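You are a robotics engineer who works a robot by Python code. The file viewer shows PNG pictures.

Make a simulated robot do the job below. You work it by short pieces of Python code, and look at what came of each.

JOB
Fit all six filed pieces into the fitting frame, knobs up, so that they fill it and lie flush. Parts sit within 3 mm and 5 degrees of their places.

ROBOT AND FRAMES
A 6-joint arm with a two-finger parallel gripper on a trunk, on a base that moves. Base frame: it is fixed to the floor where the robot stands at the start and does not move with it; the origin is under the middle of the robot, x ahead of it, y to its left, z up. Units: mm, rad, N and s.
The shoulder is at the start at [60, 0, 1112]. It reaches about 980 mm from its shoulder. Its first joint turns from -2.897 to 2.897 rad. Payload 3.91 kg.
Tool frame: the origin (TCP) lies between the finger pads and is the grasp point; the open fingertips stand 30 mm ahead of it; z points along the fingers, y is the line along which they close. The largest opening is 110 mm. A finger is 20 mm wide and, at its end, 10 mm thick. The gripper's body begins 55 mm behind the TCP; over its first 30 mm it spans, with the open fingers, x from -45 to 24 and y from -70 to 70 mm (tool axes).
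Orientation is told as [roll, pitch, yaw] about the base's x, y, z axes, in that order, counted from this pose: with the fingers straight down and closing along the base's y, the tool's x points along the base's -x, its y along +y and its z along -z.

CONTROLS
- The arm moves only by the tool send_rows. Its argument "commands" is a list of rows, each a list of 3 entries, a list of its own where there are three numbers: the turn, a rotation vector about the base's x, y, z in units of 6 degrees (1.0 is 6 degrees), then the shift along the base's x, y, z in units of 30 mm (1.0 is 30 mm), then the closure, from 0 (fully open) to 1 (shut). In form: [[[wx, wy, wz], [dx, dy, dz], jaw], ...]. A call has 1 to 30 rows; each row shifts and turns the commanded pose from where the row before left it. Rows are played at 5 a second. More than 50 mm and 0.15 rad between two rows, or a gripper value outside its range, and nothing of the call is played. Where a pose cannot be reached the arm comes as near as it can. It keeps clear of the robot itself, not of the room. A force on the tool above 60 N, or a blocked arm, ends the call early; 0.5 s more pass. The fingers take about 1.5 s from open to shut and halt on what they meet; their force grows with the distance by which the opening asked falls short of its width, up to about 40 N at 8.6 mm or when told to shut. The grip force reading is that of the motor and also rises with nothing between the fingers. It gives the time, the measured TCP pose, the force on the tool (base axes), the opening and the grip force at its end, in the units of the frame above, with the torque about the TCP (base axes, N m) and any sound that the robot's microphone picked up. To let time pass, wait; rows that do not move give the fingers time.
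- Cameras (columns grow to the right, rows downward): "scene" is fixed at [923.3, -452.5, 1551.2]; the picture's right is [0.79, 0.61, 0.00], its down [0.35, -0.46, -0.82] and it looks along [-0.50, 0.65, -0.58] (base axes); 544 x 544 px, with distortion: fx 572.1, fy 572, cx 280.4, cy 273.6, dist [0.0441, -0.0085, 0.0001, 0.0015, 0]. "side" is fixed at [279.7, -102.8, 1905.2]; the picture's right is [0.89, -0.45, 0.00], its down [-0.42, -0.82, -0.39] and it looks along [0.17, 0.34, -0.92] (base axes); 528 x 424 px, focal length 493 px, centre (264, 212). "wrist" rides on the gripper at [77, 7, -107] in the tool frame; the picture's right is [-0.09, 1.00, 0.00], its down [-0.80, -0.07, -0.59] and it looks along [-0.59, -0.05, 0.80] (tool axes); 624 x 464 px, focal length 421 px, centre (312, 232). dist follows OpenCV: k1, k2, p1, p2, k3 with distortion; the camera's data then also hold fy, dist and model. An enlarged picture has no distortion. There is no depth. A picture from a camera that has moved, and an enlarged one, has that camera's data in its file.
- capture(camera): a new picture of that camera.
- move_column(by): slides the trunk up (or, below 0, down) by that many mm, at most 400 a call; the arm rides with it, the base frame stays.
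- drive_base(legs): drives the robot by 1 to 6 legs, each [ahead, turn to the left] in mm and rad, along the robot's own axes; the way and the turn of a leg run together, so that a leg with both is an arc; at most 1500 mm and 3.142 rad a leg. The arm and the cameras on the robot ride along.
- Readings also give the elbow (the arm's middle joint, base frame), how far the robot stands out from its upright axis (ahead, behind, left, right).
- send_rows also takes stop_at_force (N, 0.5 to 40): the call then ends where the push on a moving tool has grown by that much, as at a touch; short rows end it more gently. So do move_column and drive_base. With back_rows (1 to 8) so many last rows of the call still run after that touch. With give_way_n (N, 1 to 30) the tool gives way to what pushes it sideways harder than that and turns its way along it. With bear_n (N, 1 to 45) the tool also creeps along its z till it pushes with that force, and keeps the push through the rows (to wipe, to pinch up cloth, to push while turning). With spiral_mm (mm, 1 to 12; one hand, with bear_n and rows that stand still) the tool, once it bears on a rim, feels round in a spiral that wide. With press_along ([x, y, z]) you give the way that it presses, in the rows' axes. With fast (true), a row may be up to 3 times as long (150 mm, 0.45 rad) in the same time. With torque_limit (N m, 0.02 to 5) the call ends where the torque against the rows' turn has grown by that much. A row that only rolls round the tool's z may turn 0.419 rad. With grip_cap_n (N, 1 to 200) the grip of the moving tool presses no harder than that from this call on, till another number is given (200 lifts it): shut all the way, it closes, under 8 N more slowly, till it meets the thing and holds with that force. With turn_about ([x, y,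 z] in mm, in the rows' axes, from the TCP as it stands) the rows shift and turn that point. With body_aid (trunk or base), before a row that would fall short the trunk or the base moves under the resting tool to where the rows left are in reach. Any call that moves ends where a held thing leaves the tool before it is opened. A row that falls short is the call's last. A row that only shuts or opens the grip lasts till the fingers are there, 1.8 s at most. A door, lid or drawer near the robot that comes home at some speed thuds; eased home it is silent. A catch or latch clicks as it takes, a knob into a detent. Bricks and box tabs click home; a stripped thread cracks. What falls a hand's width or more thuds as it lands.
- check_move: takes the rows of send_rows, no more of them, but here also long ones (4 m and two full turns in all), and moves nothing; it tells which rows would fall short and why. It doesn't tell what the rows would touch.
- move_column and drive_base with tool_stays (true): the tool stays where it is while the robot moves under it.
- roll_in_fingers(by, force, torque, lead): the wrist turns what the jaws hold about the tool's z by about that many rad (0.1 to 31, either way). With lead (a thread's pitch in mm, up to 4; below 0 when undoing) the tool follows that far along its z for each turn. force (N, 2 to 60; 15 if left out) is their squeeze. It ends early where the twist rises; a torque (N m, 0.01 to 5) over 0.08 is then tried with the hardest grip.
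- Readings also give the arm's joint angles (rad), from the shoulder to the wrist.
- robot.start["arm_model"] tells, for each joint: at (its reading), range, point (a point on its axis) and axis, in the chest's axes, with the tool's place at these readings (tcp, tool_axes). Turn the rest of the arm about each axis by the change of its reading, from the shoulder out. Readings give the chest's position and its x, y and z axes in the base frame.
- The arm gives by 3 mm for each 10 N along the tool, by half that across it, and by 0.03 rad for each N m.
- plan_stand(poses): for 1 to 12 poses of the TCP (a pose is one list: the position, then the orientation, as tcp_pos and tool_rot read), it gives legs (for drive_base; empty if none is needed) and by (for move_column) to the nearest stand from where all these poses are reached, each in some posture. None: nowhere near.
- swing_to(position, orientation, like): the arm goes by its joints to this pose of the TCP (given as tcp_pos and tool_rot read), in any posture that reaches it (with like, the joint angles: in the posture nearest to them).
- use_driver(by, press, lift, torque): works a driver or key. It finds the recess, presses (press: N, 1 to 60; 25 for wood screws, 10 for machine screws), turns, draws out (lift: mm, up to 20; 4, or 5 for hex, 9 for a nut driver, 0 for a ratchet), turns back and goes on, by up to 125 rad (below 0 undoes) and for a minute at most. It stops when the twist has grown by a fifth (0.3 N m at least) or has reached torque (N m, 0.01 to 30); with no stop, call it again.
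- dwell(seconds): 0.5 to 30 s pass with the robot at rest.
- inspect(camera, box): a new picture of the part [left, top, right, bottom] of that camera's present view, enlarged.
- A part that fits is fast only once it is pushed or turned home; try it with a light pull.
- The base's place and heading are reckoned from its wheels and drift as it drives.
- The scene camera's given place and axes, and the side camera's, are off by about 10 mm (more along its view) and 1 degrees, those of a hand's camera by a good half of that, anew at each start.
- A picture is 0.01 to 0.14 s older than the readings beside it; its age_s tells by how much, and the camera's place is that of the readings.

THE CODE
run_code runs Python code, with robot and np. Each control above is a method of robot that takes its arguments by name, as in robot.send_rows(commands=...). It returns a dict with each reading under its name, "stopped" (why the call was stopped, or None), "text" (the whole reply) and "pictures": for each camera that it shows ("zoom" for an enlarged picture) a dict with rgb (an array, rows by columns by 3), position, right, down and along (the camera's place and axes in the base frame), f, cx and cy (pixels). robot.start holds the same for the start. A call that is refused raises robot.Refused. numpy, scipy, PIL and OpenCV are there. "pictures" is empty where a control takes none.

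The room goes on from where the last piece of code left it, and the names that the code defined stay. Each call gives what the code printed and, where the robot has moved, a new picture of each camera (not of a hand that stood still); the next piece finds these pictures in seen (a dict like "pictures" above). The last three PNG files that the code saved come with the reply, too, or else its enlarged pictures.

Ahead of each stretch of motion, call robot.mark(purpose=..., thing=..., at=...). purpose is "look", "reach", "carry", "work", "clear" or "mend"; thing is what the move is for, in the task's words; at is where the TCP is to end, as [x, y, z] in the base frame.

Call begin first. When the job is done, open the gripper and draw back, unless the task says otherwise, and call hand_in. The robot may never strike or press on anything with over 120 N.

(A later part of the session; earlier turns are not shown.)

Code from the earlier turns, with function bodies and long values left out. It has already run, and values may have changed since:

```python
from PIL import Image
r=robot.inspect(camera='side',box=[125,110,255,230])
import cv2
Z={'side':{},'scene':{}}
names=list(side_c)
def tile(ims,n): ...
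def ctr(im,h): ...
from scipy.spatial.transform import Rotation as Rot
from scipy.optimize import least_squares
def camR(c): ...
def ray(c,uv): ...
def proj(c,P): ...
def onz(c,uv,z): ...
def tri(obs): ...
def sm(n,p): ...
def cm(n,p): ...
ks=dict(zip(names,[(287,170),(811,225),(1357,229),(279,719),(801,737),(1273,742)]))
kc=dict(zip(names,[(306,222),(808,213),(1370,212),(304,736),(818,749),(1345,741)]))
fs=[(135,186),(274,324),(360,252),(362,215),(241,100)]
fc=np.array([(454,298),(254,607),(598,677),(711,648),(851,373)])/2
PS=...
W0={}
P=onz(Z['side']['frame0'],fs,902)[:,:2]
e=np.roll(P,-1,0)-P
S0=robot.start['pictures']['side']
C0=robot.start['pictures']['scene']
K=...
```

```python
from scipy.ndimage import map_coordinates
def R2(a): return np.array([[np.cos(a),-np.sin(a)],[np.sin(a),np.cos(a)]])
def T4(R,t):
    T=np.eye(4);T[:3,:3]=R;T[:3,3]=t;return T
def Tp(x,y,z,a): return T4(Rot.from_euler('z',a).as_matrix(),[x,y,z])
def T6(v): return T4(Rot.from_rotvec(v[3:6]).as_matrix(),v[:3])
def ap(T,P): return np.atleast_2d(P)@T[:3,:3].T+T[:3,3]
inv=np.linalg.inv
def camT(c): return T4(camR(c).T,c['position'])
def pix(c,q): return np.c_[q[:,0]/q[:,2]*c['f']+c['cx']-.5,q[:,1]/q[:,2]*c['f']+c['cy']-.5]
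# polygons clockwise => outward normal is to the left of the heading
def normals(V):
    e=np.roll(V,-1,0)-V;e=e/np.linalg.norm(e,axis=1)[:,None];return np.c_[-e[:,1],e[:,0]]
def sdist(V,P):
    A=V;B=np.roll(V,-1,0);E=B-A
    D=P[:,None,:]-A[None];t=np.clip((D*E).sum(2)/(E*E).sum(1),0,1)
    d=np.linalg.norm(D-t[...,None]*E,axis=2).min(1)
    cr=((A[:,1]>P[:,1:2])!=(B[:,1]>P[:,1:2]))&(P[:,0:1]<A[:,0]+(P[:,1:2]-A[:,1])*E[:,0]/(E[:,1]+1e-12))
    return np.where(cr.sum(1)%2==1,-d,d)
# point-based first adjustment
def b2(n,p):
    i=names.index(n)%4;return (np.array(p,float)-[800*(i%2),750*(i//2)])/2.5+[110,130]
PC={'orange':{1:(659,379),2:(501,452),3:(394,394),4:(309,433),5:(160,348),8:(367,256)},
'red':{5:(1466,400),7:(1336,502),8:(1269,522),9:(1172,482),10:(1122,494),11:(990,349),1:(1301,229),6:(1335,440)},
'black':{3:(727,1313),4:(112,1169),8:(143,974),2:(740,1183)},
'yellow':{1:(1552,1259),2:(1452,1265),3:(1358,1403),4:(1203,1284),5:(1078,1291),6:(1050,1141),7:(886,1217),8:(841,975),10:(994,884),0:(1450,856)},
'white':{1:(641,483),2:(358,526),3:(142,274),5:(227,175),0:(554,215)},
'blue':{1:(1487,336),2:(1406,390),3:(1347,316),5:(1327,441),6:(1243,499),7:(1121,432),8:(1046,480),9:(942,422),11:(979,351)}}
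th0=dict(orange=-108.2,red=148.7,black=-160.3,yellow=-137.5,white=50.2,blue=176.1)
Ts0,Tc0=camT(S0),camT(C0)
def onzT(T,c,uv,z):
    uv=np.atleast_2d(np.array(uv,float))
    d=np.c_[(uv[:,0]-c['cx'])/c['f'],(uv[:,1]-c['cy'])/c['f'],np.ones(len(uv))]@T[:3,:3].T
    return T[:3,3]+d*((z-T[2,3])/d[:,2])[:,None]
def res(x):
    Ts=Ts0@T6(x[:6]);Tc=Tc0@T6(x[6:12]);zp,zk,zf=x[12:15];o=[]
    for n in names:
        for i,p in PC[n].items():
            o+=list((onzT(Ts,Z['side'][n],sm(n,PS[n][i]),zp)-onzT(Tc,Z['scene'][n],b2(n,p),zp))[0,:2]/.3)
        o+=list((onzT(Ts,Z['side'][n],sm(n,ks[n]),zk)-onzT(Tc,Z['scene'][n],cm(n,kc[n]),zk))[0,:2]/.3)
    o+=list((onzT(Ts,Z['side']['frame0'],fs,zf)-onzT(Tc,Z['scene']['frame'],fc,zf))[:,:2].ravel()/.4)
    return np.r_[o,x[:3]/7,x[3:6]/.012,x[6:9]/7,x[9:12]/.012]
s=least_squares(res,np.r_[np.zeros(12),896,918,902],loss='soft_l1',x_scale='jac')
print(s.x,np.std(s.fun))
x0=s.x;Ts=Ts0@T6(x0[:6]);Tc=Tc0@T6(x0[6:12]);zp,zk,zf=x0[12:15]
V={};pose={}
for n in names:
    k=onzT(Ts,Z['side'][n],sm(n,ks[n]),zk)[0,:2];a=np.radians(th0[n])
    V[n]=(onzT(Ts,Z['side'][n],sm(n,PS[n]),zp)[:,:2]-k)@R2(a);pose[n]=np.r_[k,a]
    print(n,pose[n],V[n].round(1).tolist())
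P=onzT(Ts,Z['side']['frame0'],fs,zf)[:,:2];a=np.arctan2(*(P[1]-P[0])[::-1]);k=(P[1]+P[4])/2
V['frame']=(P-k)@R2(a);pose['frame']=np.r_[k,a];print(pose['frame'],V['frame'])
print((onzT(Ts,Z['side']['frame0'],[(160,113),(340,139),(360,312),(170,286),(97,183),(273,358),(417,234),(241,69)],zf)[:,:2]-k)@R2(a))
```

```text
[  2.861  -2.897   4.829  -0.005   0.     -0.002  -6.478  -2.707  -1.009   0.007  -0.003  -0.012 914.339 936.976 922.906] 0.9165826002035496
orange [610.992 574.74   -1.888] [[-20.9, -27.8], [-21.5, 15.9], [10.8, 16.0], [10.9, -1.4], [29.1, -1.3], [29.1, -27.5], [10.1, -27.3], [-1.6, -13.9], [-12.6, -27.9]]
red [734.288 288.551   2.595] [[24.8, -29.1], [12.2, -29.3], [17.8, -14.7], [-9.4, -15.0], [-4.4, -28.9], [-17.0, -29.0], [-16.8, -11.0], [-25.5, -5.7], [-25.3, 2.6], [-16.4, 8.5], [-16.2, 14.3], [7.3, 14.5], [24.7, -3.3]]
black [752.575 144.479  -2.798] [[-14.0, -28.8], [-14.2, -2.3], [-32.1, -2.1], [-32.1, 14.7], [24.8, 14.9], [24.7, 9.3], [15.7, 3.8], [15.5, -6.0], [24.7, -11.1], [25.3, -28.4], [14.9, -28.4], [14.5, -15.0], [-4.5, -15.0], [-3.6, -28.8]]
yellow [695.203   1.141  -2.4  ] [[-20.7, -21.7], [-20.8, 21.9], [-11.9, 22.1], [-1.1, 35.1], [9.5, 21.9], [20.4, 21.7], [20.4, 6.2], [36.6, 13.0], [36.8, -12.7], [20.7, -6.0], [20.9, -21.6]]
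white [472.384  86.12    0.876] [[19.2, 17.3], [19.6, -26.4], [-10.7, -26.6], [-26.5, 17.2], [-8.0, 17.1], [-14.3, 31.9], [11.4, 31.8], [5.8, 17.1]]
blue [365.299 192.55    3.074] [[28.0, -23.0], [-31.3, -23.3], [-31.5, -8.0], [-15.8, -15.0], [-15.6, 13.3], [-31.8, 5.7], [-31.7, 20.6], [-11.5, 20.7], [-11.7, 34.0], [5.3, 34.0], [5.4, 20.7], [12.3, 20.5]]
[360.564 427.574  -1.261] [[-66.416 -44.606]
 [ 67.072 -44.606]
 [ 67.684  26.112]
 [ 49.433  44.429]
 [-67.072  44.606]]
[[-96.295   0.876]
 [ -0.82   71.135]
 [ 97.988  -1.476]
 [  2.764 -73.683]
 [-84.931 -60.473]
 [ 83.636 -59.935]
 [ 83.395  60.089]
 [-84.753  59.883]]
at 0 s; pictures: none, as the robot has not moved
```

```python
# ---- parameter store
PR={'cam_side':x0[:6].copy(),'cam_scene':x0[6:12].copy(),'cam_wrist':np.zeros(6),'zp':np.array([zp+.6]),'dzf':np.array([8.]),
    'dim':np.array([8.,.8,22.,5.3,7.,8.])} # h, chamfer, knob H, knob top r, knob r, pocket depth
for n in names: PR['V_'+n]=V[n].ravel().copy();PR['P_'+n]=pose[n].copy()
PR['P_frame']=pose['frame'].copy();PR['F']=np.array([67.,44.6,18.,96.5,72.])
PRI={'cam_side':(np.zeros(6),np.r_[6,6,10,[.011]*3]),'cam_scene':(np.zeros(6),np.r_[6,6,10,[.011]*3]),'cam_wrist':(np.zeros(6),np.r_[4,4,5,[.007]*3]),
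     'dim':(PR['dim'].copy(),np.array([1,.3,2,.5,.5,1]))}
for n in names: PRI['V_'+n]=(PR['V_'+n].copy(),np.full(V[n].size,3.))
def pocket(p):
    a,b,c=p['F'][:3];return np.array([[-a,-b],[a,-b],[a,b-c],[a-c,b],[-a,b]])
def outer(p):
    a,b=p['F'][3:5];return np.array([[-a,-b],[-a,b],[a,b],[a,-b]])
def poly(p,n): return pocket(p) if n=='frame' else outer(p) if n=='outer' else p['V_'+n].reshape(-1,2)
def tablepose(n):
    if n in('frame','outer'): return lambda p:Tp(p['P_frame'][0],p['P_frame'][1],p['zp'][0]+p['dzf'][0],p['P_frame'][2])
    return lambda p:Tp(p['P_'+n][0],p['P_'+n][1],p['zp'][0],p['P_'+n][2])
# kinds: 0 top inner edge, 1 chamfer foot, 2 bottom, 3 mid of 0/1 (pair), 4 knob top circle, 5 knob silhouette, 6 vertical edge
def mpts(p,n,S,camloc):
    kind,i,t=S[:,0].astype(int),S[:,1].astype(int),S[:,2]
    Vv=poly(p,n);h,c,H,rt,rk,dp=p['dim']
    if n in('frame','outer'): c=0;h=dp
    N=normals(Vv);E=np.roll(Vv,-1,0)-Vv
    ins=np.array([c,0,0,c/2,0,0,0])[kind];z=np.array([0,-c,-h,-c/2,H,0,0])[kind]
    P=np.c_[Vv[i]+E[i]*t[:,None]-N[i]*ins[:,None],z];D=np.c_[N[i,1],-N[i,0],0*t]
    m=kind==4;P[m,0]=rt*np.cos(t[m]);P[m,1]=rt*np.sin(t[m]);D[m]=np.c_[-np.sin(t[m]),np.cos(t[m]),0*t[m]]
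    m=kind==5
    if m.any():
        a=np.arctan2(camloc[1],camloc[0])+(2*i[m]-1)*np.arccos(rk/np.hypot(*camloc[:2]))
        P[m]=np.c_[rk*np.cos(a),rk*np.sin(a),t[m]];D[m]=[0,0,1]
    m=kind==6;P[m]=np.c_[Vv[i[m]],-t[m]];D[m]=[0,0,1]
    return P,D
def solid(p,n,Q,mg):
    h,c,H,rt,rk,dp=p['dim'];o=np.zeros(len(Q),bool)
    if n=='outer': return o
    if n=='frame':
        m=(Q[:,2]<0)&(Q[:,2]>-16)&(abs(Q[:,0])<p['F'][3])&(abs(Q[:,1])<p['F'][4])
        if m.any(): o[m]=sdist(pocket(p),Q[m,:2])>-mg
        return o
    if isinstance(n,tuple): # gripper, width
        w=n[1]/2;ay=abs(Q[:,1])
        o=(abs(Q[:,0])<10.5+mg)&(ay>w-mg)&(ay<w+np.where(Q[:,2]>5,12,22)+mg)&(Q[:,2]<30+mg)&(Q[:,2]>-60)
        o|=(Q[:,2]<-55+mg)&(Q[:,2]>-86)&(Q[:,0]>-47)&(Q[:,0]<26)&(ay<72)
        o|=(Q[:,2]<-80)&(Q[:,2]>-260)&(Q[:,0]>-50)&(Q[:,0]<42)&(ay<72)
        return o
    m=(Q[:,2]<0)&(Q[:,2]>-h)&(abs(Q[:,:2]).max(1)<45)
    if m.any(): o[m]=sdist(poly(p,n),Q[m,:2])+np.clip(Q[m,2]+c,0,9)<mg
    return o|((np.hypot(Q[:,0],Q[:,1])<rk+max(mg,1.0))&(Q[:,2]>0)&(Q[:,2]<H))
steps=np.r_[np.arange(.3,16,.7),np.arange(16,70,1.5),np.arange(70,330,6.)]
def visible(p,view,n,P):
    Tw=view['T'](p);To=view['objs'][n](p);Pw=ap(To,P);d=Tw[:3,3]-Pw;L=np.linalg.norm(d,axis=1);d/=L[:,None]
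    st=steps[steps<L.min()-15]
    Q=(Pw[:,None]+d[:,None]*st[None,:,None]).reshape(-1,3);occ=np.zeros(len(Q),bool)
    for m,f in list(view['objs'].items())+list(view.get('occ',{}).items()):
        own=(m==n) or (n=='outer' and m=='frame')
        occ|=solid(p,m,ap(inv(f(p)),Q),-.05 if own else (2. if isinstance(m,tuple) else .35))
    return ~occ.reshape(len(P),-1).any(1)
def samples(p,view,n,seg=2.5):
    Vv=poly(p,n);N=normals(Vv);E=np.roll(Vv,-1,0)-Vv;L=np.linalg.norm(E,axis=1)
    cl=ap(inv(view['objs'][n](p)),view['T'](p)[:3,3])[0];S=[]
    for i in range(len(Vv)):
        mg=12 if n=='outer' else 1.3;sg=seg*(3 if n=='outer' else 1.5 if n=='frame' else 1)
        k=max(1,int((L[i]-2*mg)/sg));ts=(mg+(np.arange(k)+.5)*(L[i]-2*mg)/k)/L[i]
        for t in ts:
            face=(cl[:2]-Vv[i]-E[i]*t)@N[i]/cl[2]
            if n=='frame':
                if face<0 or face>.12: S.append((1,i,t))
                if face>.3 and view.get('floor',False): S.append((2,i,t))
            elif n=='outer':
                if face<-.05: S.append((1,i,t))
            else:
                S.append((3 if face>-1 else 0,i,t))
                if face>.2 and n not in view.get('nobottom',()): S.append((2,i,t))
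    S=np.array(S,float).reshape(-1,3)
    if len(S):
        P,D=mpts(p,n,S,cl);S=S[visible(p,view,n,P)&visible(p,view,n,P+D*seg*.6)&visible(p,view,n,P-D*seg*.6)]
    if n in names and n not in view.get('noknob',()):
        K=np.array([(4,0,a) for a in np.arange(16)*np.pi/8]);P,D=mpts(p,n,K,cl)
        S=np.r_[S,K[visible(p,view,n,P+[0,0,.2])]]
    return S,cl
def measure(p,view,rng_mm=1.0,seg=2.5):
    c=view['c'];im=view.setdefault('im',c['rgb'].astype(np.float32));H_,W_=im.shape[:2];view['M']={}
    sig=view.get('sig',.9)
    for n in view['objs']:
        S,cl=samples(p,view,n,seg)
        if not len(S): continue
        T=inv(view['T'](p))@view['objs'][n](p)
        P,D=mpts(p,n,S,cl);q=ap(T,P);u=pix(c,q);tv=pix(c,ap(T,P+D*.5))-pix(c,ap(T,P-D*.5))
        tl=np.linalg.norm(tv,axis=1);tu=tv/tl[:,None];nu=np.c_[-tu[:,1],tu[:,0]]
        S1=S.copy();S1[S[:,0]==3,0]=0;half=abs(((pix(c,ap(T,mpts(p,n,S1,cl)[0]))-u)*nu).sum(1))
        out=[]
        for j in range(len(S)):
            sc=c['f']/q[j,2];R=max(rng_mm*sc,1.5);ext=R+half[j]+3*sig+1
            if not(ext+3<u[j,0]<W_-ext-4 and ext+3<u[j,1]<H_-ext-4) or q[j,2]<20: continue
            ss=np.arange(-ext,ext,.25);ln=(.5 if S[j,0]==4 else seg/2)*tl[j];aa=np.linspace(-ln,ln,max(3,int(2*ln)))
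            G=u[j]+ss[:,None,None]*nu[j]+aa[None,:,None]*tu[j]
            pr=cv2.remap(im,G[...,0].astype(np.float32),G[...,1].astype(np.float32),cv2.INTER_LINEAR,borderMode=cv2.BORDER_REPLICATE).mean(1)
            g=np.gradient(pr,axis=0);ds=np.arange(-R,R+.01,.1)
            def resp(o): return np.linalg.norm(np.exp(-.5*((ss[None]-ds[:,None]-o)/sig)**2)@g,axis=1)
            if half[j]>1.0:
                r1,r2=resp(half[j]),resp(-half[j]);scv=(r1**.7+r2**.7);amp=np.maximum(r1,r2)
            else: amp=resp(0);scv=amp**.7
            pk=np.where((scv[1:-1]>scv[:-2])&(scv[1:-1]>=scv[2:]))[0]+1
            if not len(pk): continue
            b=pk[np.argmax(scv[pk]*np.exp(-.5*(ds[pk]/(R*1.0))**2))]
            if amp[b]<7: continue
            sd=np.hypot(.3+3/amp[b],.04*sc)
            if 0<half[j]<=1.0: sd=np.hypot(sd,half[j]*.7)
            if S[j,0]==2 or n=='outer': sd*=1.7
            out.append(np.r_[S[j],u[j]+ds[b]*nu[j],nu[j],sd,sc])
        if out: view['M'][n]=np.array(out)
def vres(p,view,only=None,mm=False):
    o=[];Ti=inv(view['T'](p))
    for n,M in view['M'].items():
        if only and n!=only: continue
        T=Ti@view['objs'][n](p);P,_=mpts(p,n,M[:,:3],inv(T)[:3,3])
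        o.append(((pix(view['c'],ap(T,P))-M[:,3:5])*M[:,5:7]).sum(1)/M[:,8 if mm else 7])
    return np.concatenate(o) if o else np.zeros(0)
AX={}
for n in names:
    E=np.roll(V[n],-1,0)-V[n];a=np.degrees(np.arctan2(E[:,1],E[:,0]))
    AX[n]=[(i,(i+1)%len(E),1 if abs(E[i,0])>abs(E[i,1]) else 0) for i in range(len(E)) if abs((a[i]+45)%90-45)<6]
    ax=list(AX[n])
    for a_ in ax:
        for b_ in ax:
            if a_[0]<b_[0] and a_[2]==b_[2] and abs(V[n][a_[0],a_[2]]-V[n][b_[0],a_[2]])<1.0 and E[a_[0]]@E[b_[0]]>0: AX[n].append((a_[0],b_[0],a_[2]))
EXTRA=[]
def solve(p,views,keys,extra=(),it=4):
    sizes=[p[k].size for k in keys];off=np.r_[0,np.cumsum(sizes)]
    def un(x):
        q=dict(p)
        for k,a,b in zip(keys,off[:-1],off[1:]): q[k]=x[a:b]
        return q
    def fe(q): return np.concatenate([vres(q,v) for v in views]+[np.zeros(0)])
    def fp(q):
        o=[np.zeros(0)]
        for k in keys:
            if k in PRI: o.append((q[k]-PRI[k][0])/PRI[k][1])
            if k.startswith('V_'):
                Vv=q[k].reshape(-1,2);o.append(np.array([(Vv[i,d]-Vv[j,d])/.02 for i,j,d in AX[k[2:]]]))
        return np.concatenate(o+[np.ravel(f(q)) for f in extra])
    x=np.concatenate([p[k] for k in keys]).astype(float)
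    for _ in range(it):
        e=fe(un(x));r0=np.r_[e,fp(un(x))];J=np.zeros((len(r0),len(x)))
        for j in range(len(x)):
            y=x.copy();y[j]+=1e-5;q=un(y);J[:,j]=(np.r_[fe(q),fp(q)]-r0)/1e-5
        dx=np.zeros(len(x))
        for k_ in range(8):
            rr=r0+J@dx;w=np.ones(len(r0));s_=max(1.5,2*np.median(abs(rr[:len(e)]))) if len(e) else 1
            w[:len(e)]=1/(1+(rr[:len(e)]/s_)**2)
            A=J.T@(J*w[:,None])+1e-6*np.eye(len(x));dx=-np.linalg.solve(A,J.T@(w*r0))
        x=x+dx
        if abs(J@dx).max()<.3: break
    sd=np.sqrt(np.diag(inv(A)));p.update({k:v.copy() for k,v in un(x).items()})
    return {k:sd[a:b] for k,a,b in zip(keys,off[:-1],off[1:])}
def draw(p,view,scale=2,crop=None,lines=True):
    c=view['c'];im=cv2.resize(c['rgb'],None,fx=scale,fy=scale,interpolation=cv2.INTER_CUBIC)
    f=lambda u:tuple(int(round(a)) for a in ((np.array(u)+.5)*scale-.5)*16)
    for n in view['objs']:
        T=inv(view['T'](p))@view['objs'][n](p);Vv=poly(p,n)
        u=pix(c,ap(T,np.c_[Vv,np.full(len(Vv),0 if n in('frame','outer') else -p['dim'][1])]))
        if lines and abs(u).max()<2e4:
            for a,b in zip(u,np.roll(u,-1,0)): cv2.line(im,f(a),f(b),(0,255,255),1,cv2.LINE_AA,4)
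        if n in view.get('M',{}):
            for m,e in zip(view['M'][n],vres(p,view,n)): cv2.circle(im,f(m[3:5]),28,(0,255,0) if abs(e)<2 else (255,0,255),-1,cv2.LINE_AA,4)
    if crop:
        H,W=im.shape[:2];h=int(crop*scale);im=im[H//2-h:H//2+h,W//2-h:W//2+h]
    return im
fixT={'side':lambda p:Ts0@T6(p['cam_side']),'scene':lambda p:Tc0@T6(p['cam_scene'])}
FV=[dict(c=Z[cn][n],T=fixT[cn],objs={n:tablepose(n)},name=cn+n,floor=True) for cn in('side','scene') for n in names+['frame']]
base_keys=['cam_side','cam_scene','zp','dzf','dim','F','P_frame']+['V_'+n for n in names]+['P_'+n for n in names]
PRI['F']=(PR['F'].copy(),np.full(5,5.))
import time;t=time.time()
for rg in(1.3,.8,.5):
    for v in FV: measure(PR,v,rg)
    sd=solve(PR,FV,base_keys,it=2)
print(time.time()-t)
for k in base_keys[:7]: print(k,PR[k],sd[k])
for v in FV: e=vres(PR,v,mm=True);print(v['name'],len(e),np.median(abs(e)).round(3),e.std().round(3))
Image.fromarray(tile([draw(PR,v,2.5,105,False) for v in FV[:6]],3)).save('a.png')
Image.fromarray(tile([draw(PR,v,1.7,155,False) for v in FV[7:13]],3)).save('b.png')
```

```text
2.8321661949157715
cam_side [ 2.867 -2.627  7.851 -0.002  0.    -0.002] [5.374 4.816 6.73  0.    0.003 0.006]
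cam_scene [-4.411 -1.91  -0.166  0.006 -0.001 -0.011] [4.929 5.264 6.778 0.    0.005 0.004]
zp [911.554] [7.946]
dzf [7.38] [0.093]
dim [ 8.962  0.601 21.41   5.606  7.     8.789] [0.083 0.083 0.194 0.049 0.5   0.1  ]
F [67.211 44.846 18.063 96.5   72.   ] [0.578 0.385 0.181 5.    5.   ]
P_frame [362.618 431.805  -1.26 ] [6.841 7.289 0.007]
sideorange 95 0.075 0.207
sidered 92 0.108 0.183
sideblack 102 0.127 0.227
sideyellow 105 0.09 0.144
sidewhite 111 0.066 0.2
sideblue 105 0.133 0.168
sideframe 134 0.052 0.067
sceneorange 107 0.038 0.079
scenered 82 0.04 0.103
sceneblack 104 0.044 0.089
sceneyellow 104 0.032 0.076
scenewhite 106 0.045 0.085
sceneblue 124 0.053 0.06
sceneframe 166 0.04 0.056
at 0 s; pictures: a.png, b.png
```

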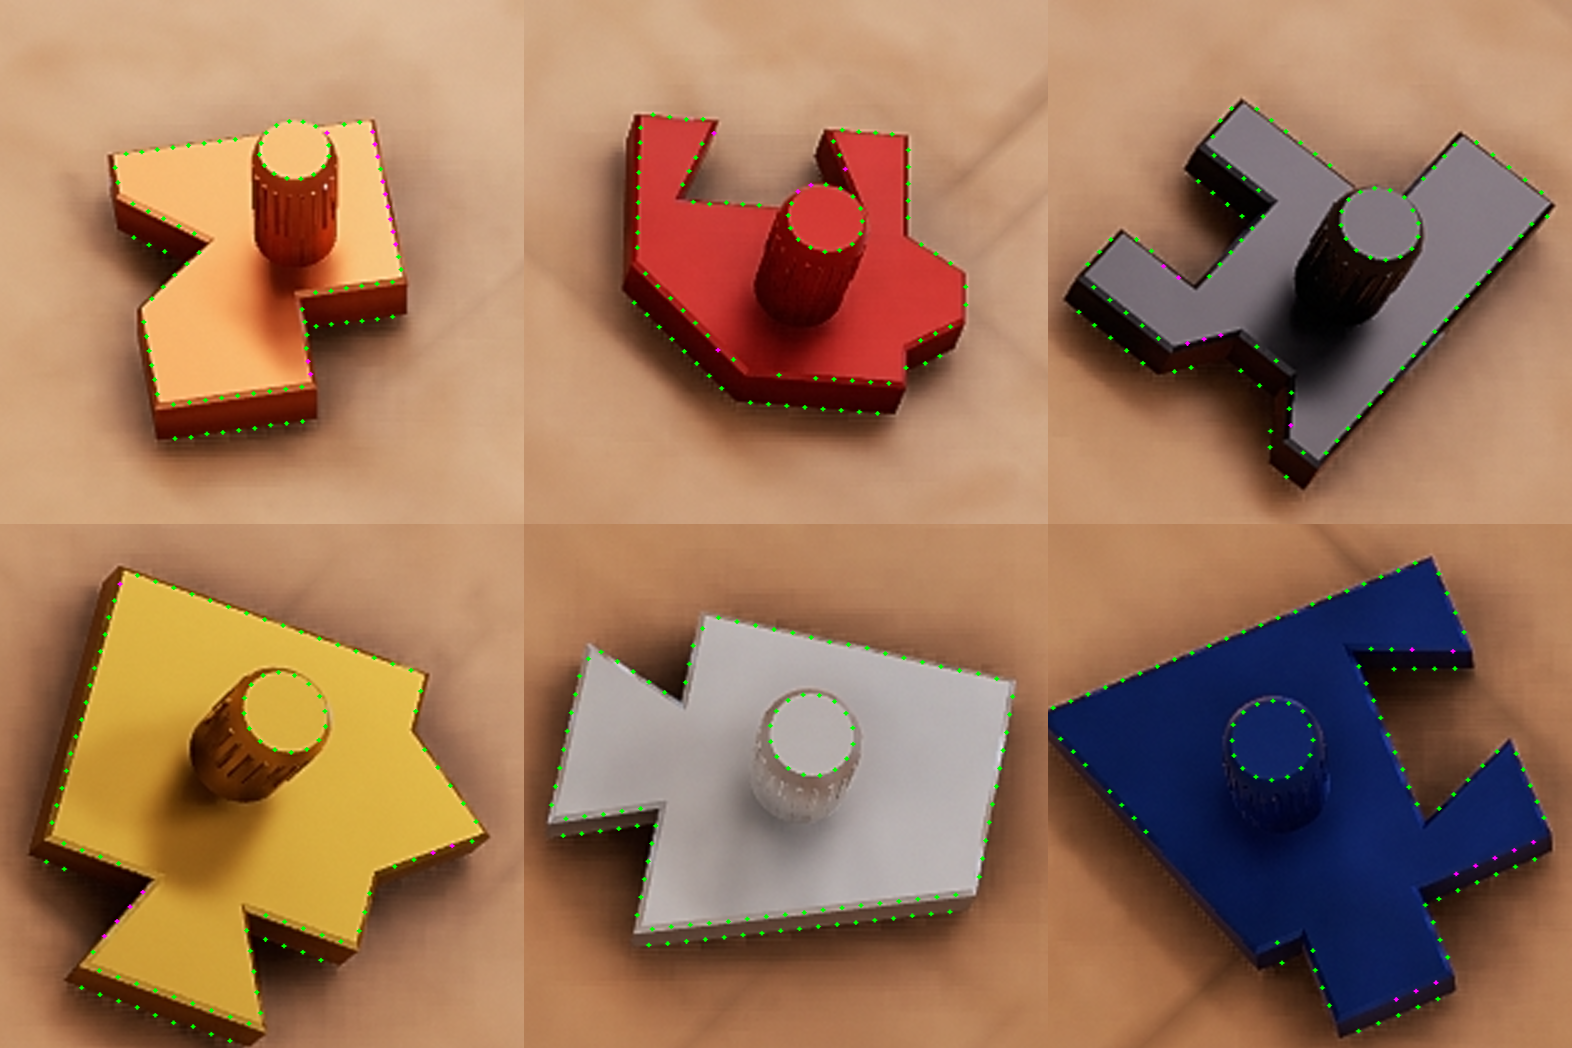

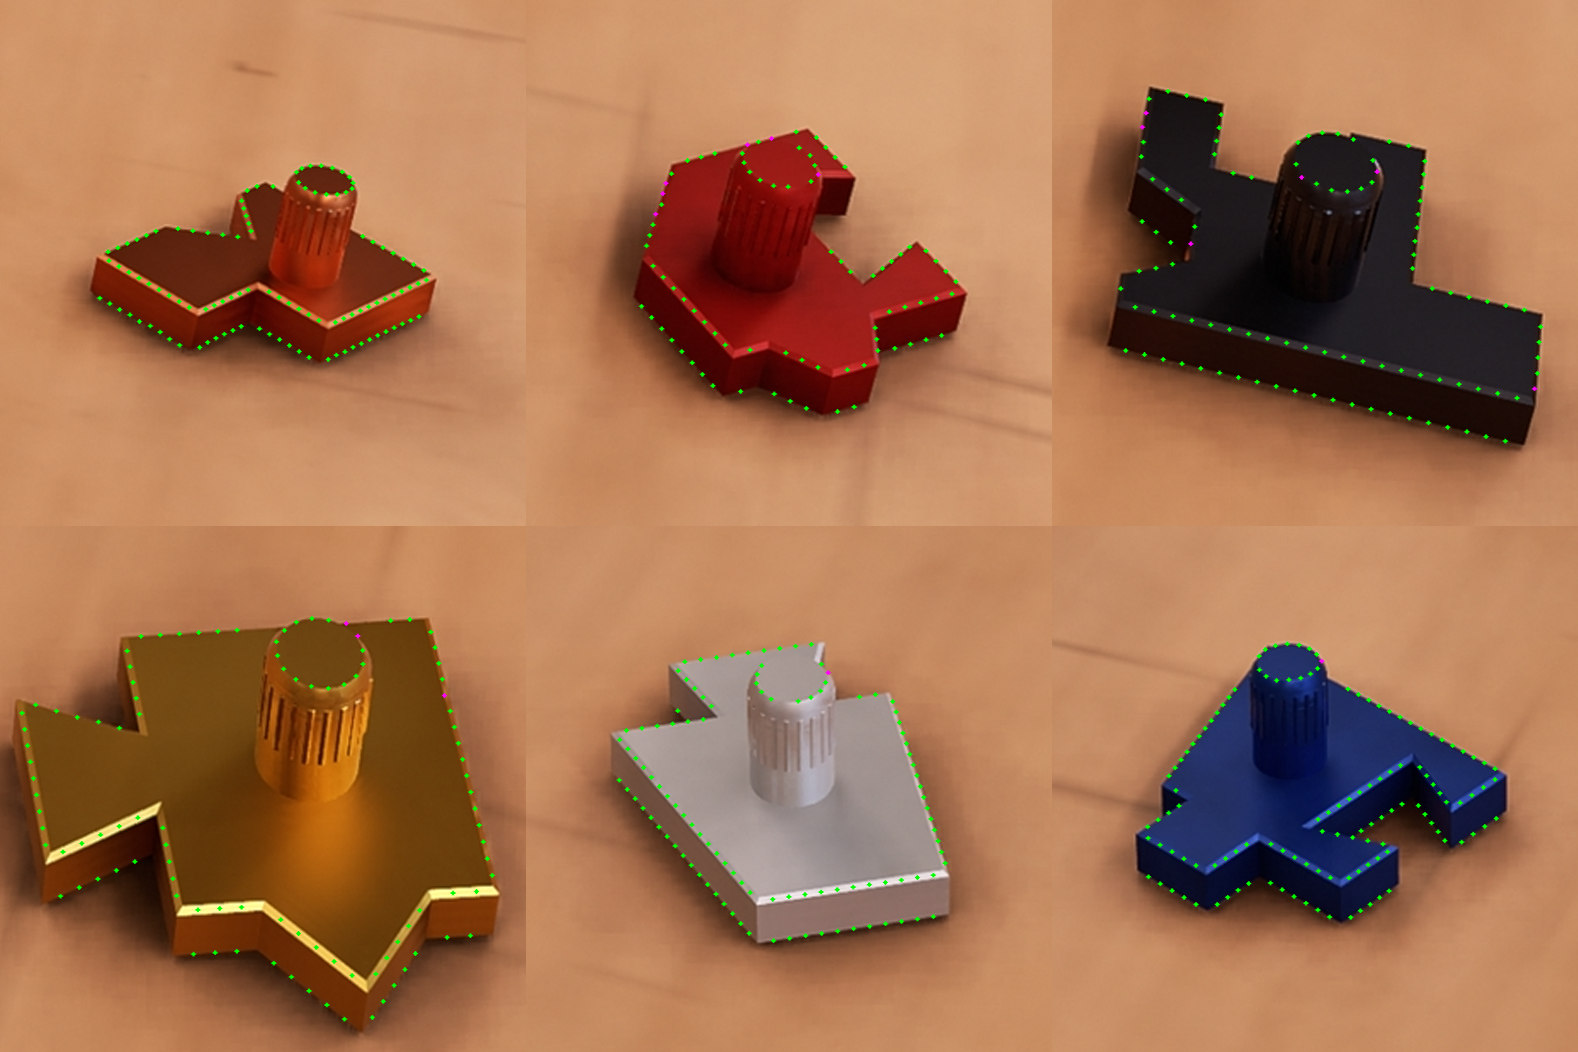

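```python
LAY=dict(orange=(-45,28),red=(41,29),black=(-1,29),yellow=(-45,-22),white=(47,-18),blue=(8,-21))
LAY={k:np.array(v,float) for k,v in LAY.items()}
def edgepts(Vv,mg=2.,sp=2.):
    o=[]
    for a,b in zip(Vv,np.roll(Vv,-1,0)):
        L=np.linalg.norm(b-a);o.append(a+(b-a)*(np.linspace(mg,L-mg,max(2,int(L/sp)))/L)[:,None])
    return o
def gaps(p,L,n):
    E=edgepts(poly(p,n)+L[n]);Q=np.vstack(E)
    df=-sdist(pocket(p),Q);do=np.min([sdist(poly(p,m)+L[m],Q) for m in names if m!=n],0)
    return df,do,np.cumsum([len(e) for e in E])[:-1]
def layout(p,verbose=True):
    def f(x):
        L={n:x[2*i:2*i+2] for i,n in enumerate(names)};o=[]
        for n in names:
            df,do,_=gaps(p,L,n);o.append(np.where(df<do,df-x[12],do-x[13]))
        return np.concatenate(o)
    s=least_squares(f,np.r_[np.concatenate([LAY[n] for n in names]),1,1],loss='soft_l1',f_scale=.15)
    for i,n in enumerate(names): LAY[n]=s.x[2*i:2*i+2]
    print('gap frame, pieces',s.x[12:],'rms',s.fun.std())
    if verbose:
        for n in names:
            df,do,sp=gaps(p,LAY,n);print(n,LAY[n],np.array([a.mean() for a in np.split(np.minimum(df,do),sp)]).round(2),'turn',np.degrees((p['P_frame'][2]-p['P_'+n][2]+np.pi)%(2*np.pi)-np.pi).round(1),p['P_'+n][:2])
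layout(PR)
COL=dict(orange=(240,140,50),red=(200,30,30),black=(40,40,40),yellow=(220,190,40),white=(235,235,235),blue=(30,60,190))
im=np.full((800,1150,3),150,np.uint8);tp=lambda P:np.round((np.atleast_2d(P)*[8,-8]+[575,400])*16).astype(np.int32)
cv2.fillPoly(im,[tp(pocket(PR))],(40,160,70),cv2.LINE_AA,4)
for n in names:
    cv2.fillPoly(im,[tp(poly(PR,n)+LAY[n])],COL[n],cv2.LINE_AA,4);cv2.circle(im,tuple(int(a) for a in tp(LAY[n])[0]),7*8*16,(128,128,128),2,cv2.LINE_AA,4)
Image.fromarray(im).save('a.png')
```

```text
gap frame, pieces [0.646 0.38 ] rms 0.07820378452772968
orange [-45.771  27.697] [0.62 0.68 0.32 0.49 0.35 0.44 0.33 0.44 0.49] turn 35.0 [614.116 580.293]
red [41.175 29.003] [0.34 0.42 0.37 0.29 0.34 0.39 0.35 0.26 0.52 0.4  0.55 0.46 0.89] turn 139.7 [737.655 292.776]
black [-1.085 28.88 ] [0.35 0.49 0.32 0.71 0.4  0.52 0.26 0.35 0.39 0.3  0.46 0.42 0.33 0.29] turn 87.8 [755.45  148.204]
yellow [-45.698 -22.222] [0.64 0.49 0.44 0.34 0.48 0.39 0.36 0.4  0.38 0.39 0.73] turn 65.2 [697.603   4.268]
white [ 46.644 -17.802] [0.58 0.59 0.37 0.34 0.3  0.37 0.39 0.34] turn -122.7 [474.366  89.454]
blue [  7.685 -20.978] [0.63 0.39 0.38 0.4  0.36 0.39 0.34 0.33 0.42 0.46 0.29 0.37] turn 111.6 [366.816 196.462]
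at 0 s; pictures: a.png
```

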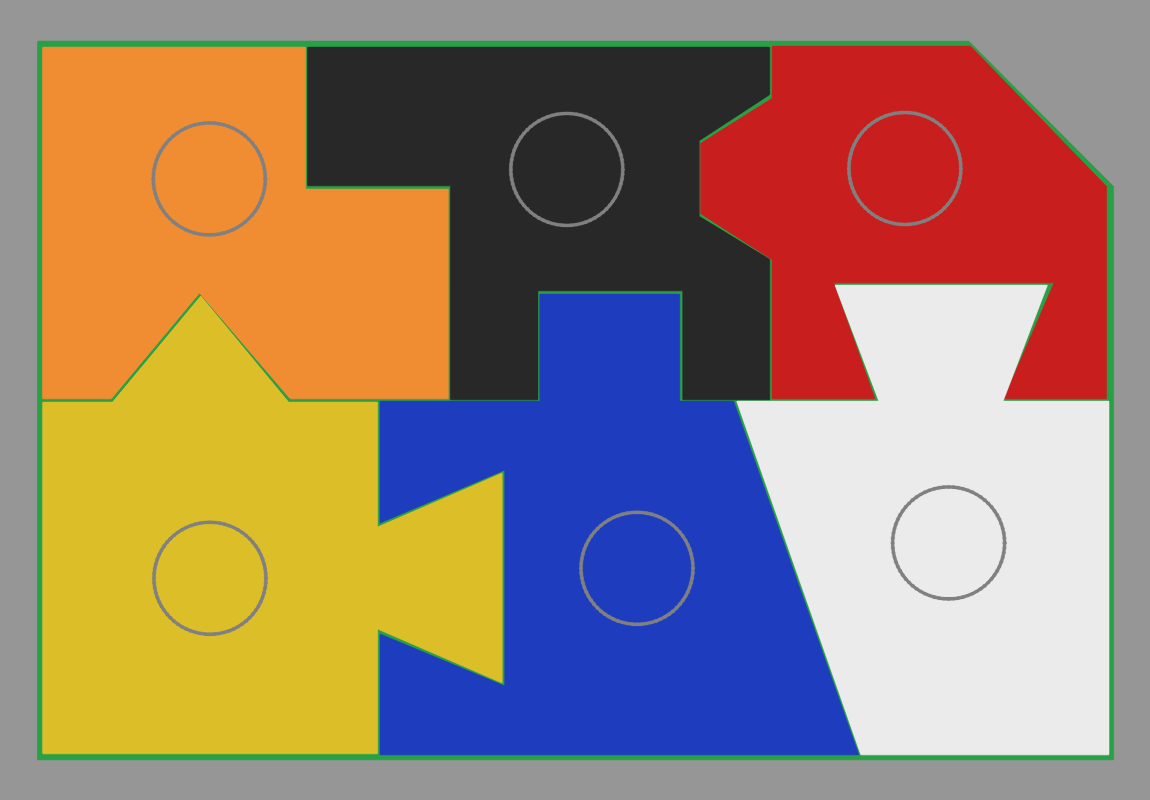

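```python
fa=robot.inspect(camera='wrist',box=[60,150,216,266])['pictures']['zoom']
fb=robot.inspect(camera='wrist',box=[410,130,566,246])['pictures']['zoom']
fc1=robot.inspect(camera='scene',box=[70,225,160,315])['pictures']['zoom']
fc2=robot.inspect(camera='scene',box=[0,275,90,365])['pictures']['zoom']
up=lambda im,s:cv2.resize(im,None,fx=s,fy=s,interpolation=cv2.INTER_CUBIC)
Image.fromarray(np.hstack([fa['rgb'],fb['rgb']])).save('a.png')
Image.fromarray(np.hstack([fc1['rgb'],fc2['rgb']])).save('b.png')
print({k:v for k,v in fa.items() if k!='rgb'})
r=robot.capture(camera='wrist');print(r.keys(),r['text'])
```

```text
{'position': array([ 367.8, -205.1, 1277.8]), 'right': array([0.088, 0.996, 0.001]), 'down': array([ 0.801, -0.071,  0.595]), 'along': array([ 0.592, -0.052, -0.804]), 'f': 1685.3, 'cx': 1008.0, 'cy': 328.0, 'age_s': 0.023}
dict_keys(['stopped', 'text', 'taken', 'pictures']) taken
at 0 s; pictures: a.png, b.png
```

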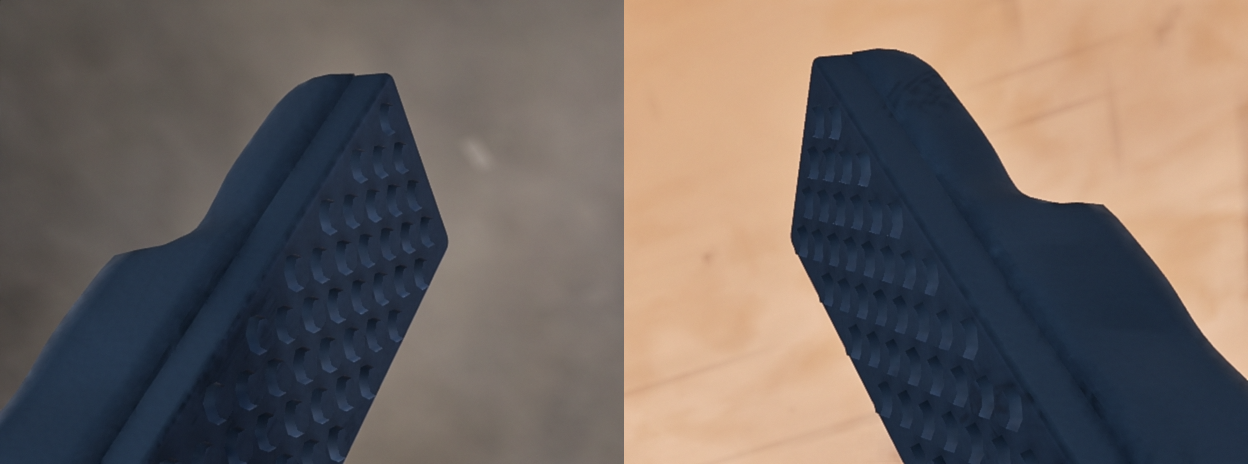

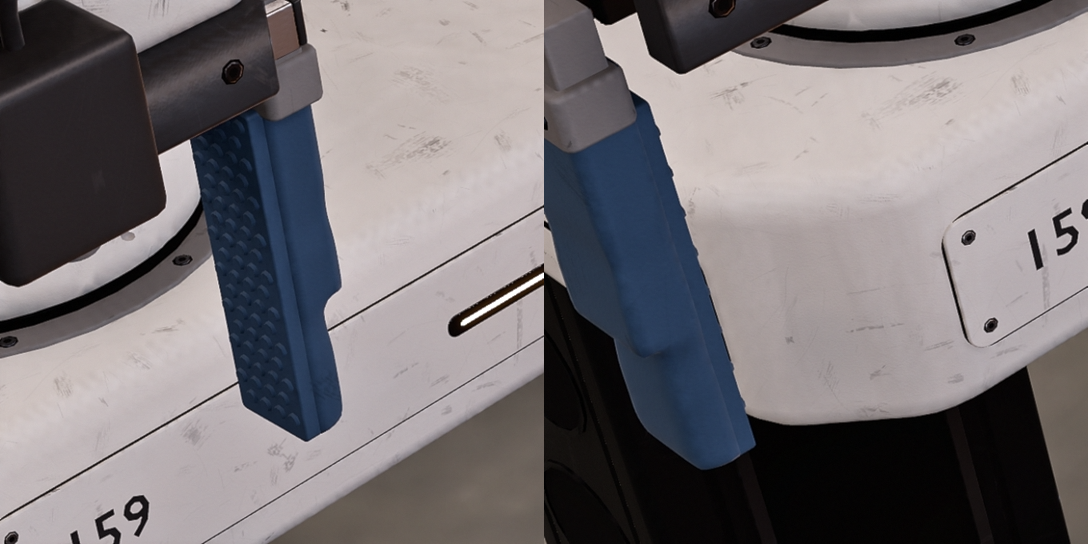

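```python
RD=np.diag([-1.,1,-1])
def toolT(r): return T4(Rot.from_euler('xyz',r['tool_rot']).as_matrix()@RD,r['tcp_pos'])
Tw0=T4(RD.T@camT(robot.start['pictures']['wrist'])[:3,:3],[77,7,-107])
Tw0[:3,:3]=Rot.from_rotvec([-.0006,0,0]).as_matrix()@Tw0[:3,:3];print(Tw0)
X=lambda p:Tw0@T6(p['cam_wrist'])
Tstart=toolT(robot.start)
def fing(p):
    Xi=inv(X(p))
    a=pix(fa,ap(Xi,np.array([[10,-55,30],[-10,-55,30.]])))+.5-[(391,72),(449,243)]
    b=pix(fb,ap(Xi,np.array([[10,55,30],[-10,55,30.]])))+.5-[(189,57),(166,238)]
    Ti=inv(fixT['scene'](p))@Tstart
    c=pix(fc1,ap(Ti,np.array([[-10,55,30],[10,55,30.]])))+.5-[(307,441),(243,405)]
    d=pix(fc2,ap(Ti,np.array([[-10,-55,30.]])))+.5-[(211,446)]
    return np.r_[a.ravel()/4,b.ravel()/4,c.ravel()/7,d.ravel()/7]
print(fing(PR))
sd=solve(PR,FV,base_keys+['cam_wrist'],[fing],it=3)
for k in base_keys[:7]+['cam_wrist']: print(k,PR[k],sd[k])
print(fing(PR))
layout(PR)
# ---- motion helpers
CMD=dict(T=Tstart.copy(),jaw=0.);LOG=[robot.start]
def down(x,y,z,yaw): return T4(Rot.from_euler('z',yaw).as_matrix()@RD,[x,y,z])
def jawof(w): return float(np.clip(1-w/110,0,1))
def path(T1,via=(),jaw=None,vmax=42,wmax=.135,T0=None,nmin=3,turn=(0,1),jw=(0,.8)):
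    T0=CMD['T'] if T0 is None else T0
    P=np.array([T0[:3,3]]+[np.array(v,float) for v in via]+[T1[:3,3]])
    for _ in range(4):
        if len(P)>2: P=np.vstack([P[:1],np.stack([.75*P[:-1]+.25*P[1:],.25*P[:-1]+.75*P[1:]],1).reshape(-1,3)[1:-1],P[-1:]])
    s=np.r_[0,np.cumsum(np.linalg.norm(np.diff(P,axis=0),axis=1))];s=s/max(s[-1],1e-9)
    rv=Rot.from_matrix(T1[:3,:3]@T0[:3,:3].T).as_rotvec();j0=CMD['jaw'];j1=j0 if jaw is None else jaw
    def ease(t,a=.3):
        t=np.clip(t,0,1);return np.where(t<a,t*t/(2*a),np.where(t>1-a,1-a-(1-t)**2/(2*a),t-a/2))/(1-a)
    for n in range(nmin,31):
        t=np.arange(n+1)/n;e=ease(t,.4);Q=np.c_[[np.interp(e,s,P[:,k]) for k in range(3)]].T
        er=ease((t-turn[0])/(turn[1]-turn[0]),.18)
        if np.linalg.norm(np.diff(Q,axis=0),axis=1).max()<=vmax and np.diff(er).max()*np.linalg.norm(rv)<=wmax: break
    J=j0+(j1-j0)*np.clip((t-jw[0])/(jw[1]-jw[0]),0,1)
    return [[(rv*(er[i+1]-er[i])/np.radians(6)).tolist(),((Q[i+1]-Q[i])/30).tolist(),float(J[i+1])] for i in range(n)]
def show(r):
    print({k:r[k] for k in r if k in('stopped','time_s','tcp_pos','tool_rot','contact_force','wrist_torque','width','grip_force','joint angles','chest position') or 'mean' in k or 'sound' in k})
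def send(rows,**kw):
    r=robot.send_rows(commands=rows,**kw);T=CMD['T'].copy()
    for w,d,j in rows:
        T[:3,:3]=Rot.from_rotvec(np.array(w)*np.radians(6)).as_matrix()@T[:3,:3];T[:3,3]+=np.array(d)*30
    CMD['T']=T;CMD['jaw']=rows[-1][2];r['cmd']=T.copy();LOG.append(r);show(r)
    print(' cmd',T[:3,3],Rot.from_matrix(T[:3,:3]@RD).as_euler('xyz'))
    return r
k=PR['P_white'];T1=down(k[0],k[1],PR['zp'][0]+85,np.radians(60))
rows=path(T1,jaw=jawof(36));print(len(rows),robot.check_move(commands=rows)['text'])
for n,yw in(('red',-40),('black',10),('orange',60),('blue',-60)):
    k=PR['P_'+n];print(n,robot.check_move(commands=path(down(k[0],k[1],PR['zp'][0]+34,np.radians(yw)),vmax=48))['text'])
```

```text
[[  -0.088   -0.801   -0.592   77.   ]
 [   0.996   -0.071   -0.051    7.   ]
 [  -0.001   -0.595    0.804 -107.   ]
 [   0.       0.       0.       1.   ]]
[-0.019 -0.324  1.063  2.481  7.818 -1.512  6.836  2.263 -4.587  9.466 -4.987  8.897 -6.04  10.781]
cam_side [ 4.353  6.745  6.581 -0.002 -0.    -0.004] [5.18  2.263 4.454 0.    0.002 0.006]
cam_scene [-7.327  9.621 -6.131  0.006 -0.003 -0.013] [3.486 1.123 5.037 0.    0.005 0.003]
zp [898.956] [4.492]
dzf [7.46] [0.087]
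dim [ 9.055  0.599 21.632  5.664  7.     8.878] [0.072 0.084 0.168 0.042 0.5   0.093]
F [67.897 45.306 18.247 96.5   72.   ] [0.494 0.328 0.163 5.    5.   ]
P_frame [359.306 428.535  -1.258] [5.657 5.948 0.006]
cam_wrist [ 1.207  0.365 -3.821 -0.002  0.001 -0.   ] [1.191 1.075 0.554 0.007 0.007 0.003]
[-0.2   -0.848  0.533  0.934  0.035 -1.23  -0.315  1.315  0.058  0.472 -0.29   0.073 -0.145  0.081]
gap frame, pieces [0.656 0.393] rms 0.0791701301402902
orange [-46.241  27.981] [0.63 0.68 0.33 0.5  0.37 0.46 0.34 0.46 0.51] turn 35.0 [613.004 579.18 ]
red [41.6   29.298] [0.36 0.43 0.39 0.3  0.36 0.4  0.36 0.28 0.53 0.41 0.56 0.46 0.9 ] turn 139.7 [738.547 289.043]
black [-1.098 29.173] [0.37 0.5  0.33 0.72 0.41 0.53 0.28 0.36 0.4  0.32 0.48 0.43 0.34 0.3 ] turn 87.8 [756.895 143.036]
yellow [-46.167 -22.452] [0.65 0.51 0.46 0.35 0.5  0.41 0.37 0.41 0.4  0.4  0.74] turn 65.2 [698.822  -2.524]
white [ 47.124 -17.981] [0.59 0.6  0.38 0.35 0.31 0.39 0.4  0.36] turn -122.7 [473.072  82.969]
blue [  7.765 -21.198] [0.64 0.4  0.39 0.41 0.37 0.41 0.35 0.34 0.43 0.48 0.3  0.38] turn 111.6 [364.145 190.8  ]
14 every row is in reach
red every row is in reach
black every row is in reach
orange would fall short: row 26, 27, 28, 29 (row 26: the arm is stretched; short by 5.0 mm and 0.017 rad; no clear posture reaches the last pose from here; it does with the base 200.0 mm ahead and 0.0 to the left; it does with the tool turned by [0.454, -0.262, 0.0] rad about the base axes; with body_aid the robot looks for a place from which the rows are in reach)
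blue every row is in reach
at 0 s; pictures: scene, wrist, side
```

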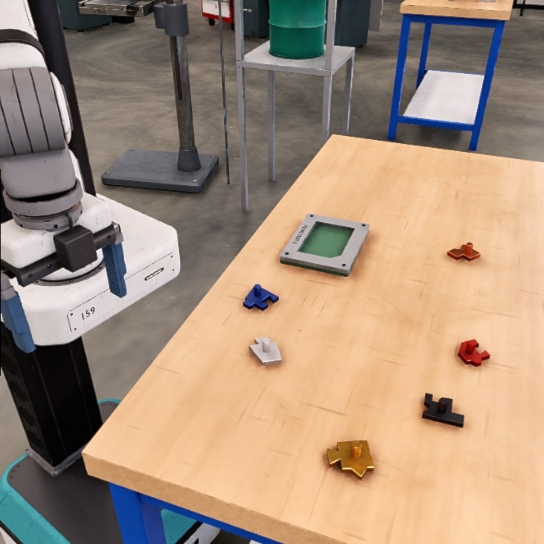

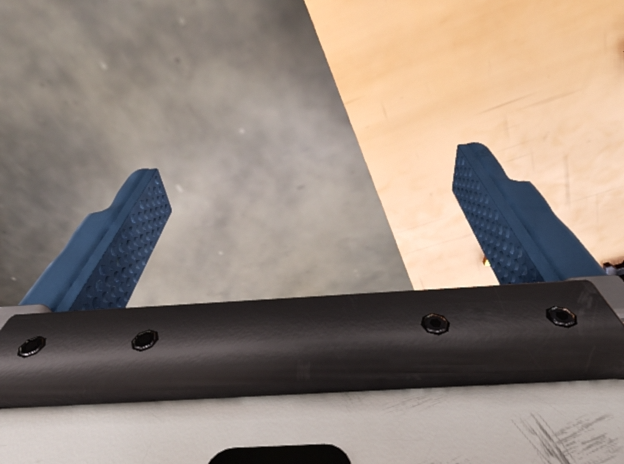

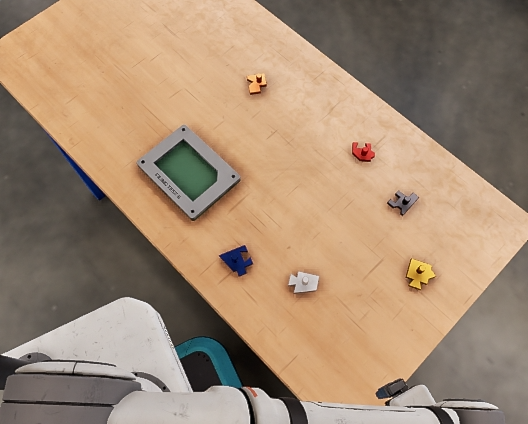

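```python
k=PR['P_white']
robot.mark(purpose='reach',thing='white filed piece',at=[float(k[0]),float(k[1]),float(PR['zp'][0]+34)])
T1=down(k[0],k[1],PR['zp'][0]+80,np.radians(60))
r=send(path(T1,via=[(k[0],k[1]-20,1060)],jaw=jawof(36)))
print(r['text'])
print({a:b for a,b in r['pictures']['wrist'].items() if a!='rgb'} if r['pictures'] else None)
```

```text
{'stopped': None, 'time_s': 3.5, 'tcp_pos': [472.7, 83.4, 977.4], 'tool_rot': [-0.001, 0.004, 1.05], 'contact_force': [0.0, -1.0, 0.2], 'wrist_torque': [-0.01, 0.01, -0.01], 'width': 35.6, 'grip_force': 0.1, 'joint angles': [-0.202, 0.382, 0.0, 2.168, -0.005, 0.595, -0.841], 'chest position': [-0.6, -0.5, 1111.5]}
 cmd [473.072  82.969 978.956] [0.    0.    1.047]
time_s: 3.5
tcp_pos: [472.7, 83.4, 977.4]
tool_rot: [-0.001, 0.004, 1.05]
contact_force: [0.0, -1.0, 0.2]
wrist_torque: [-0.01, 0.01, -0.01]
width: 35.6
grip_force: 0.1
joint angles: [-0.202, 0.382, 0.0, 2.168, -0.005, 0.595, -0.841]
elbow: [237.5, 37.1, 1469.7]
joints allow a turn about the tool's z of: [3.84, -2.094]
trunk travel left (down, up): [-537.0, 73.0]
robot x, y, heading: [1.2, -1.2, -0.006]
stands out: [534.0, 260.0, 263.0, 263.0]
chest position: [-0.6, -0.5, 1111.5]
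chest axes: [[1.0, 0.0, 0.0], [0.0, 1.0, 0.0], [0.0, 0.0, 1.0]]
None
at 3 s; pictures: scene, wrist, side
```

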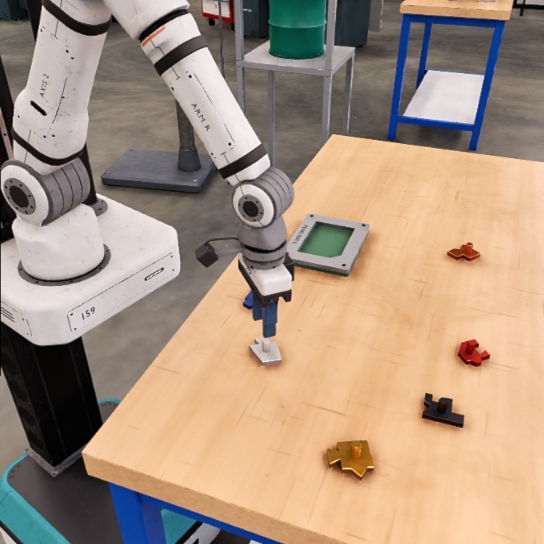

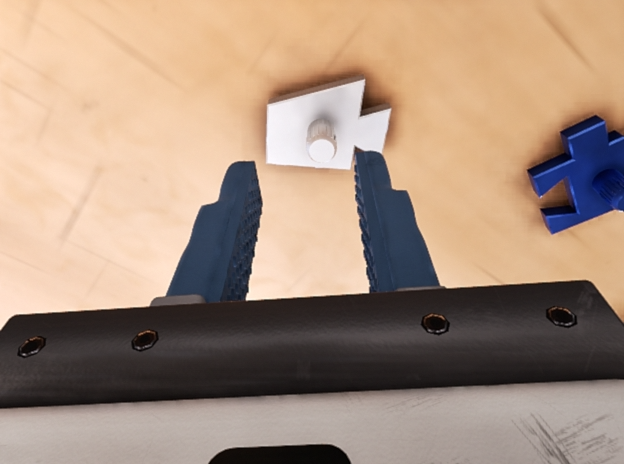

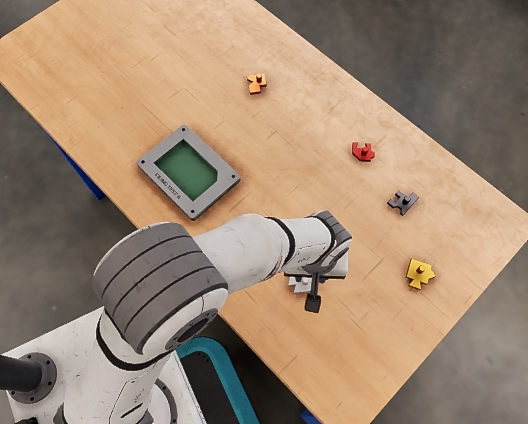

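```python
ST=[]
def newstop(r,cam=None):
    i=len(ST);key='H_%d'%i;Tr=toolT(r)
    cam=cam or robot.capture(camera='wrist')['pictures']['wrist']
    Tc_=camT(cam)@inv(Tw0)
    PR[key]=np.zeros(6);PRI[key]=(np.zeros(6),np.r_[[.8]*3,[.003]*3])
    s=dict(key=key,r=r,Tr=Tr,Tcam=Tc_,tool=lambda p:Tr@T6(p[key]),full=cam,views=[],w=r['width'],cmd=CMD['T'].copy())
    s['cam']=lambda p:s['tool'](p)@X(p);ST.append(s)
    print('stop',i,'read',p6(Tr),'by cam',p6(Tc_),'cmd',p6(CMD['T']))
    return s
def p6(T,tool=True): return np.r_[T[:3,3],np.degrees(Rot.from_matrix(T[:3,:3]@(RD if tool else np.eye(3))).as_euler('xyz'))].round(2)
def zoomon(camname,Tcam,full,Pw,pad=10,minw=None):
    u=pix(full,ap(inv(Tcam),Pw));H,W=full['rgb'].shape[:2];lo=u.min(0)-pad;hi=u.max(0)+pad
    lo=np.maximum(lo,0);hi=np.minimum(hi,[W,H]);c=(lo+hi)/2;w=min(W,max(hi[0]-lo[0],(hi[1]-lo[1])*W/H,minw or W/6));h=w*H/W
    c=np.clip(c,[w/2,h/2],[W-w/2,H-h/2])
    return robot.inspect(camera=camname,box=[int(c[0]-w/2),int(c[1]-h/2),int(c[0]+w/2),int(c[1]+h/2)])['pictures']['zoom']
def hull(n,T):
    Vv=poly(PR,n);P=np.vstack([np.c_[Vv,np.zeros(len(Vv))],np.c_[Vv,np.full(len(Vv),-9)],[[0,0,22]]]);return ap(T,P)
s=newstop(r)
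for n in('white','blue'):
    c=zoomon('wrist',s['cam'](PR),s['full'],hull(n,tablepose(n)(PR)),pad=18)
    s['views'].append(dict(c=c,T=s['cam'],objs={n:tablepose(n)},occ={('g',s['w']):s['tool']},name='w0'+n))
Image.fromarray(np.hstack([draw(PR,v,1.3) for v in s['views']])).save('a.png')
```

```text
stop 0 read [472.7   83.4  977.4   -0.06   0.23  60.16] by cam [473.02  83.03 978.02  -0.18   0.23  60.11] cmd [473.07  82.97 978.96   0.     0.    60.  ]
at 3 s; pictures: a.png
```

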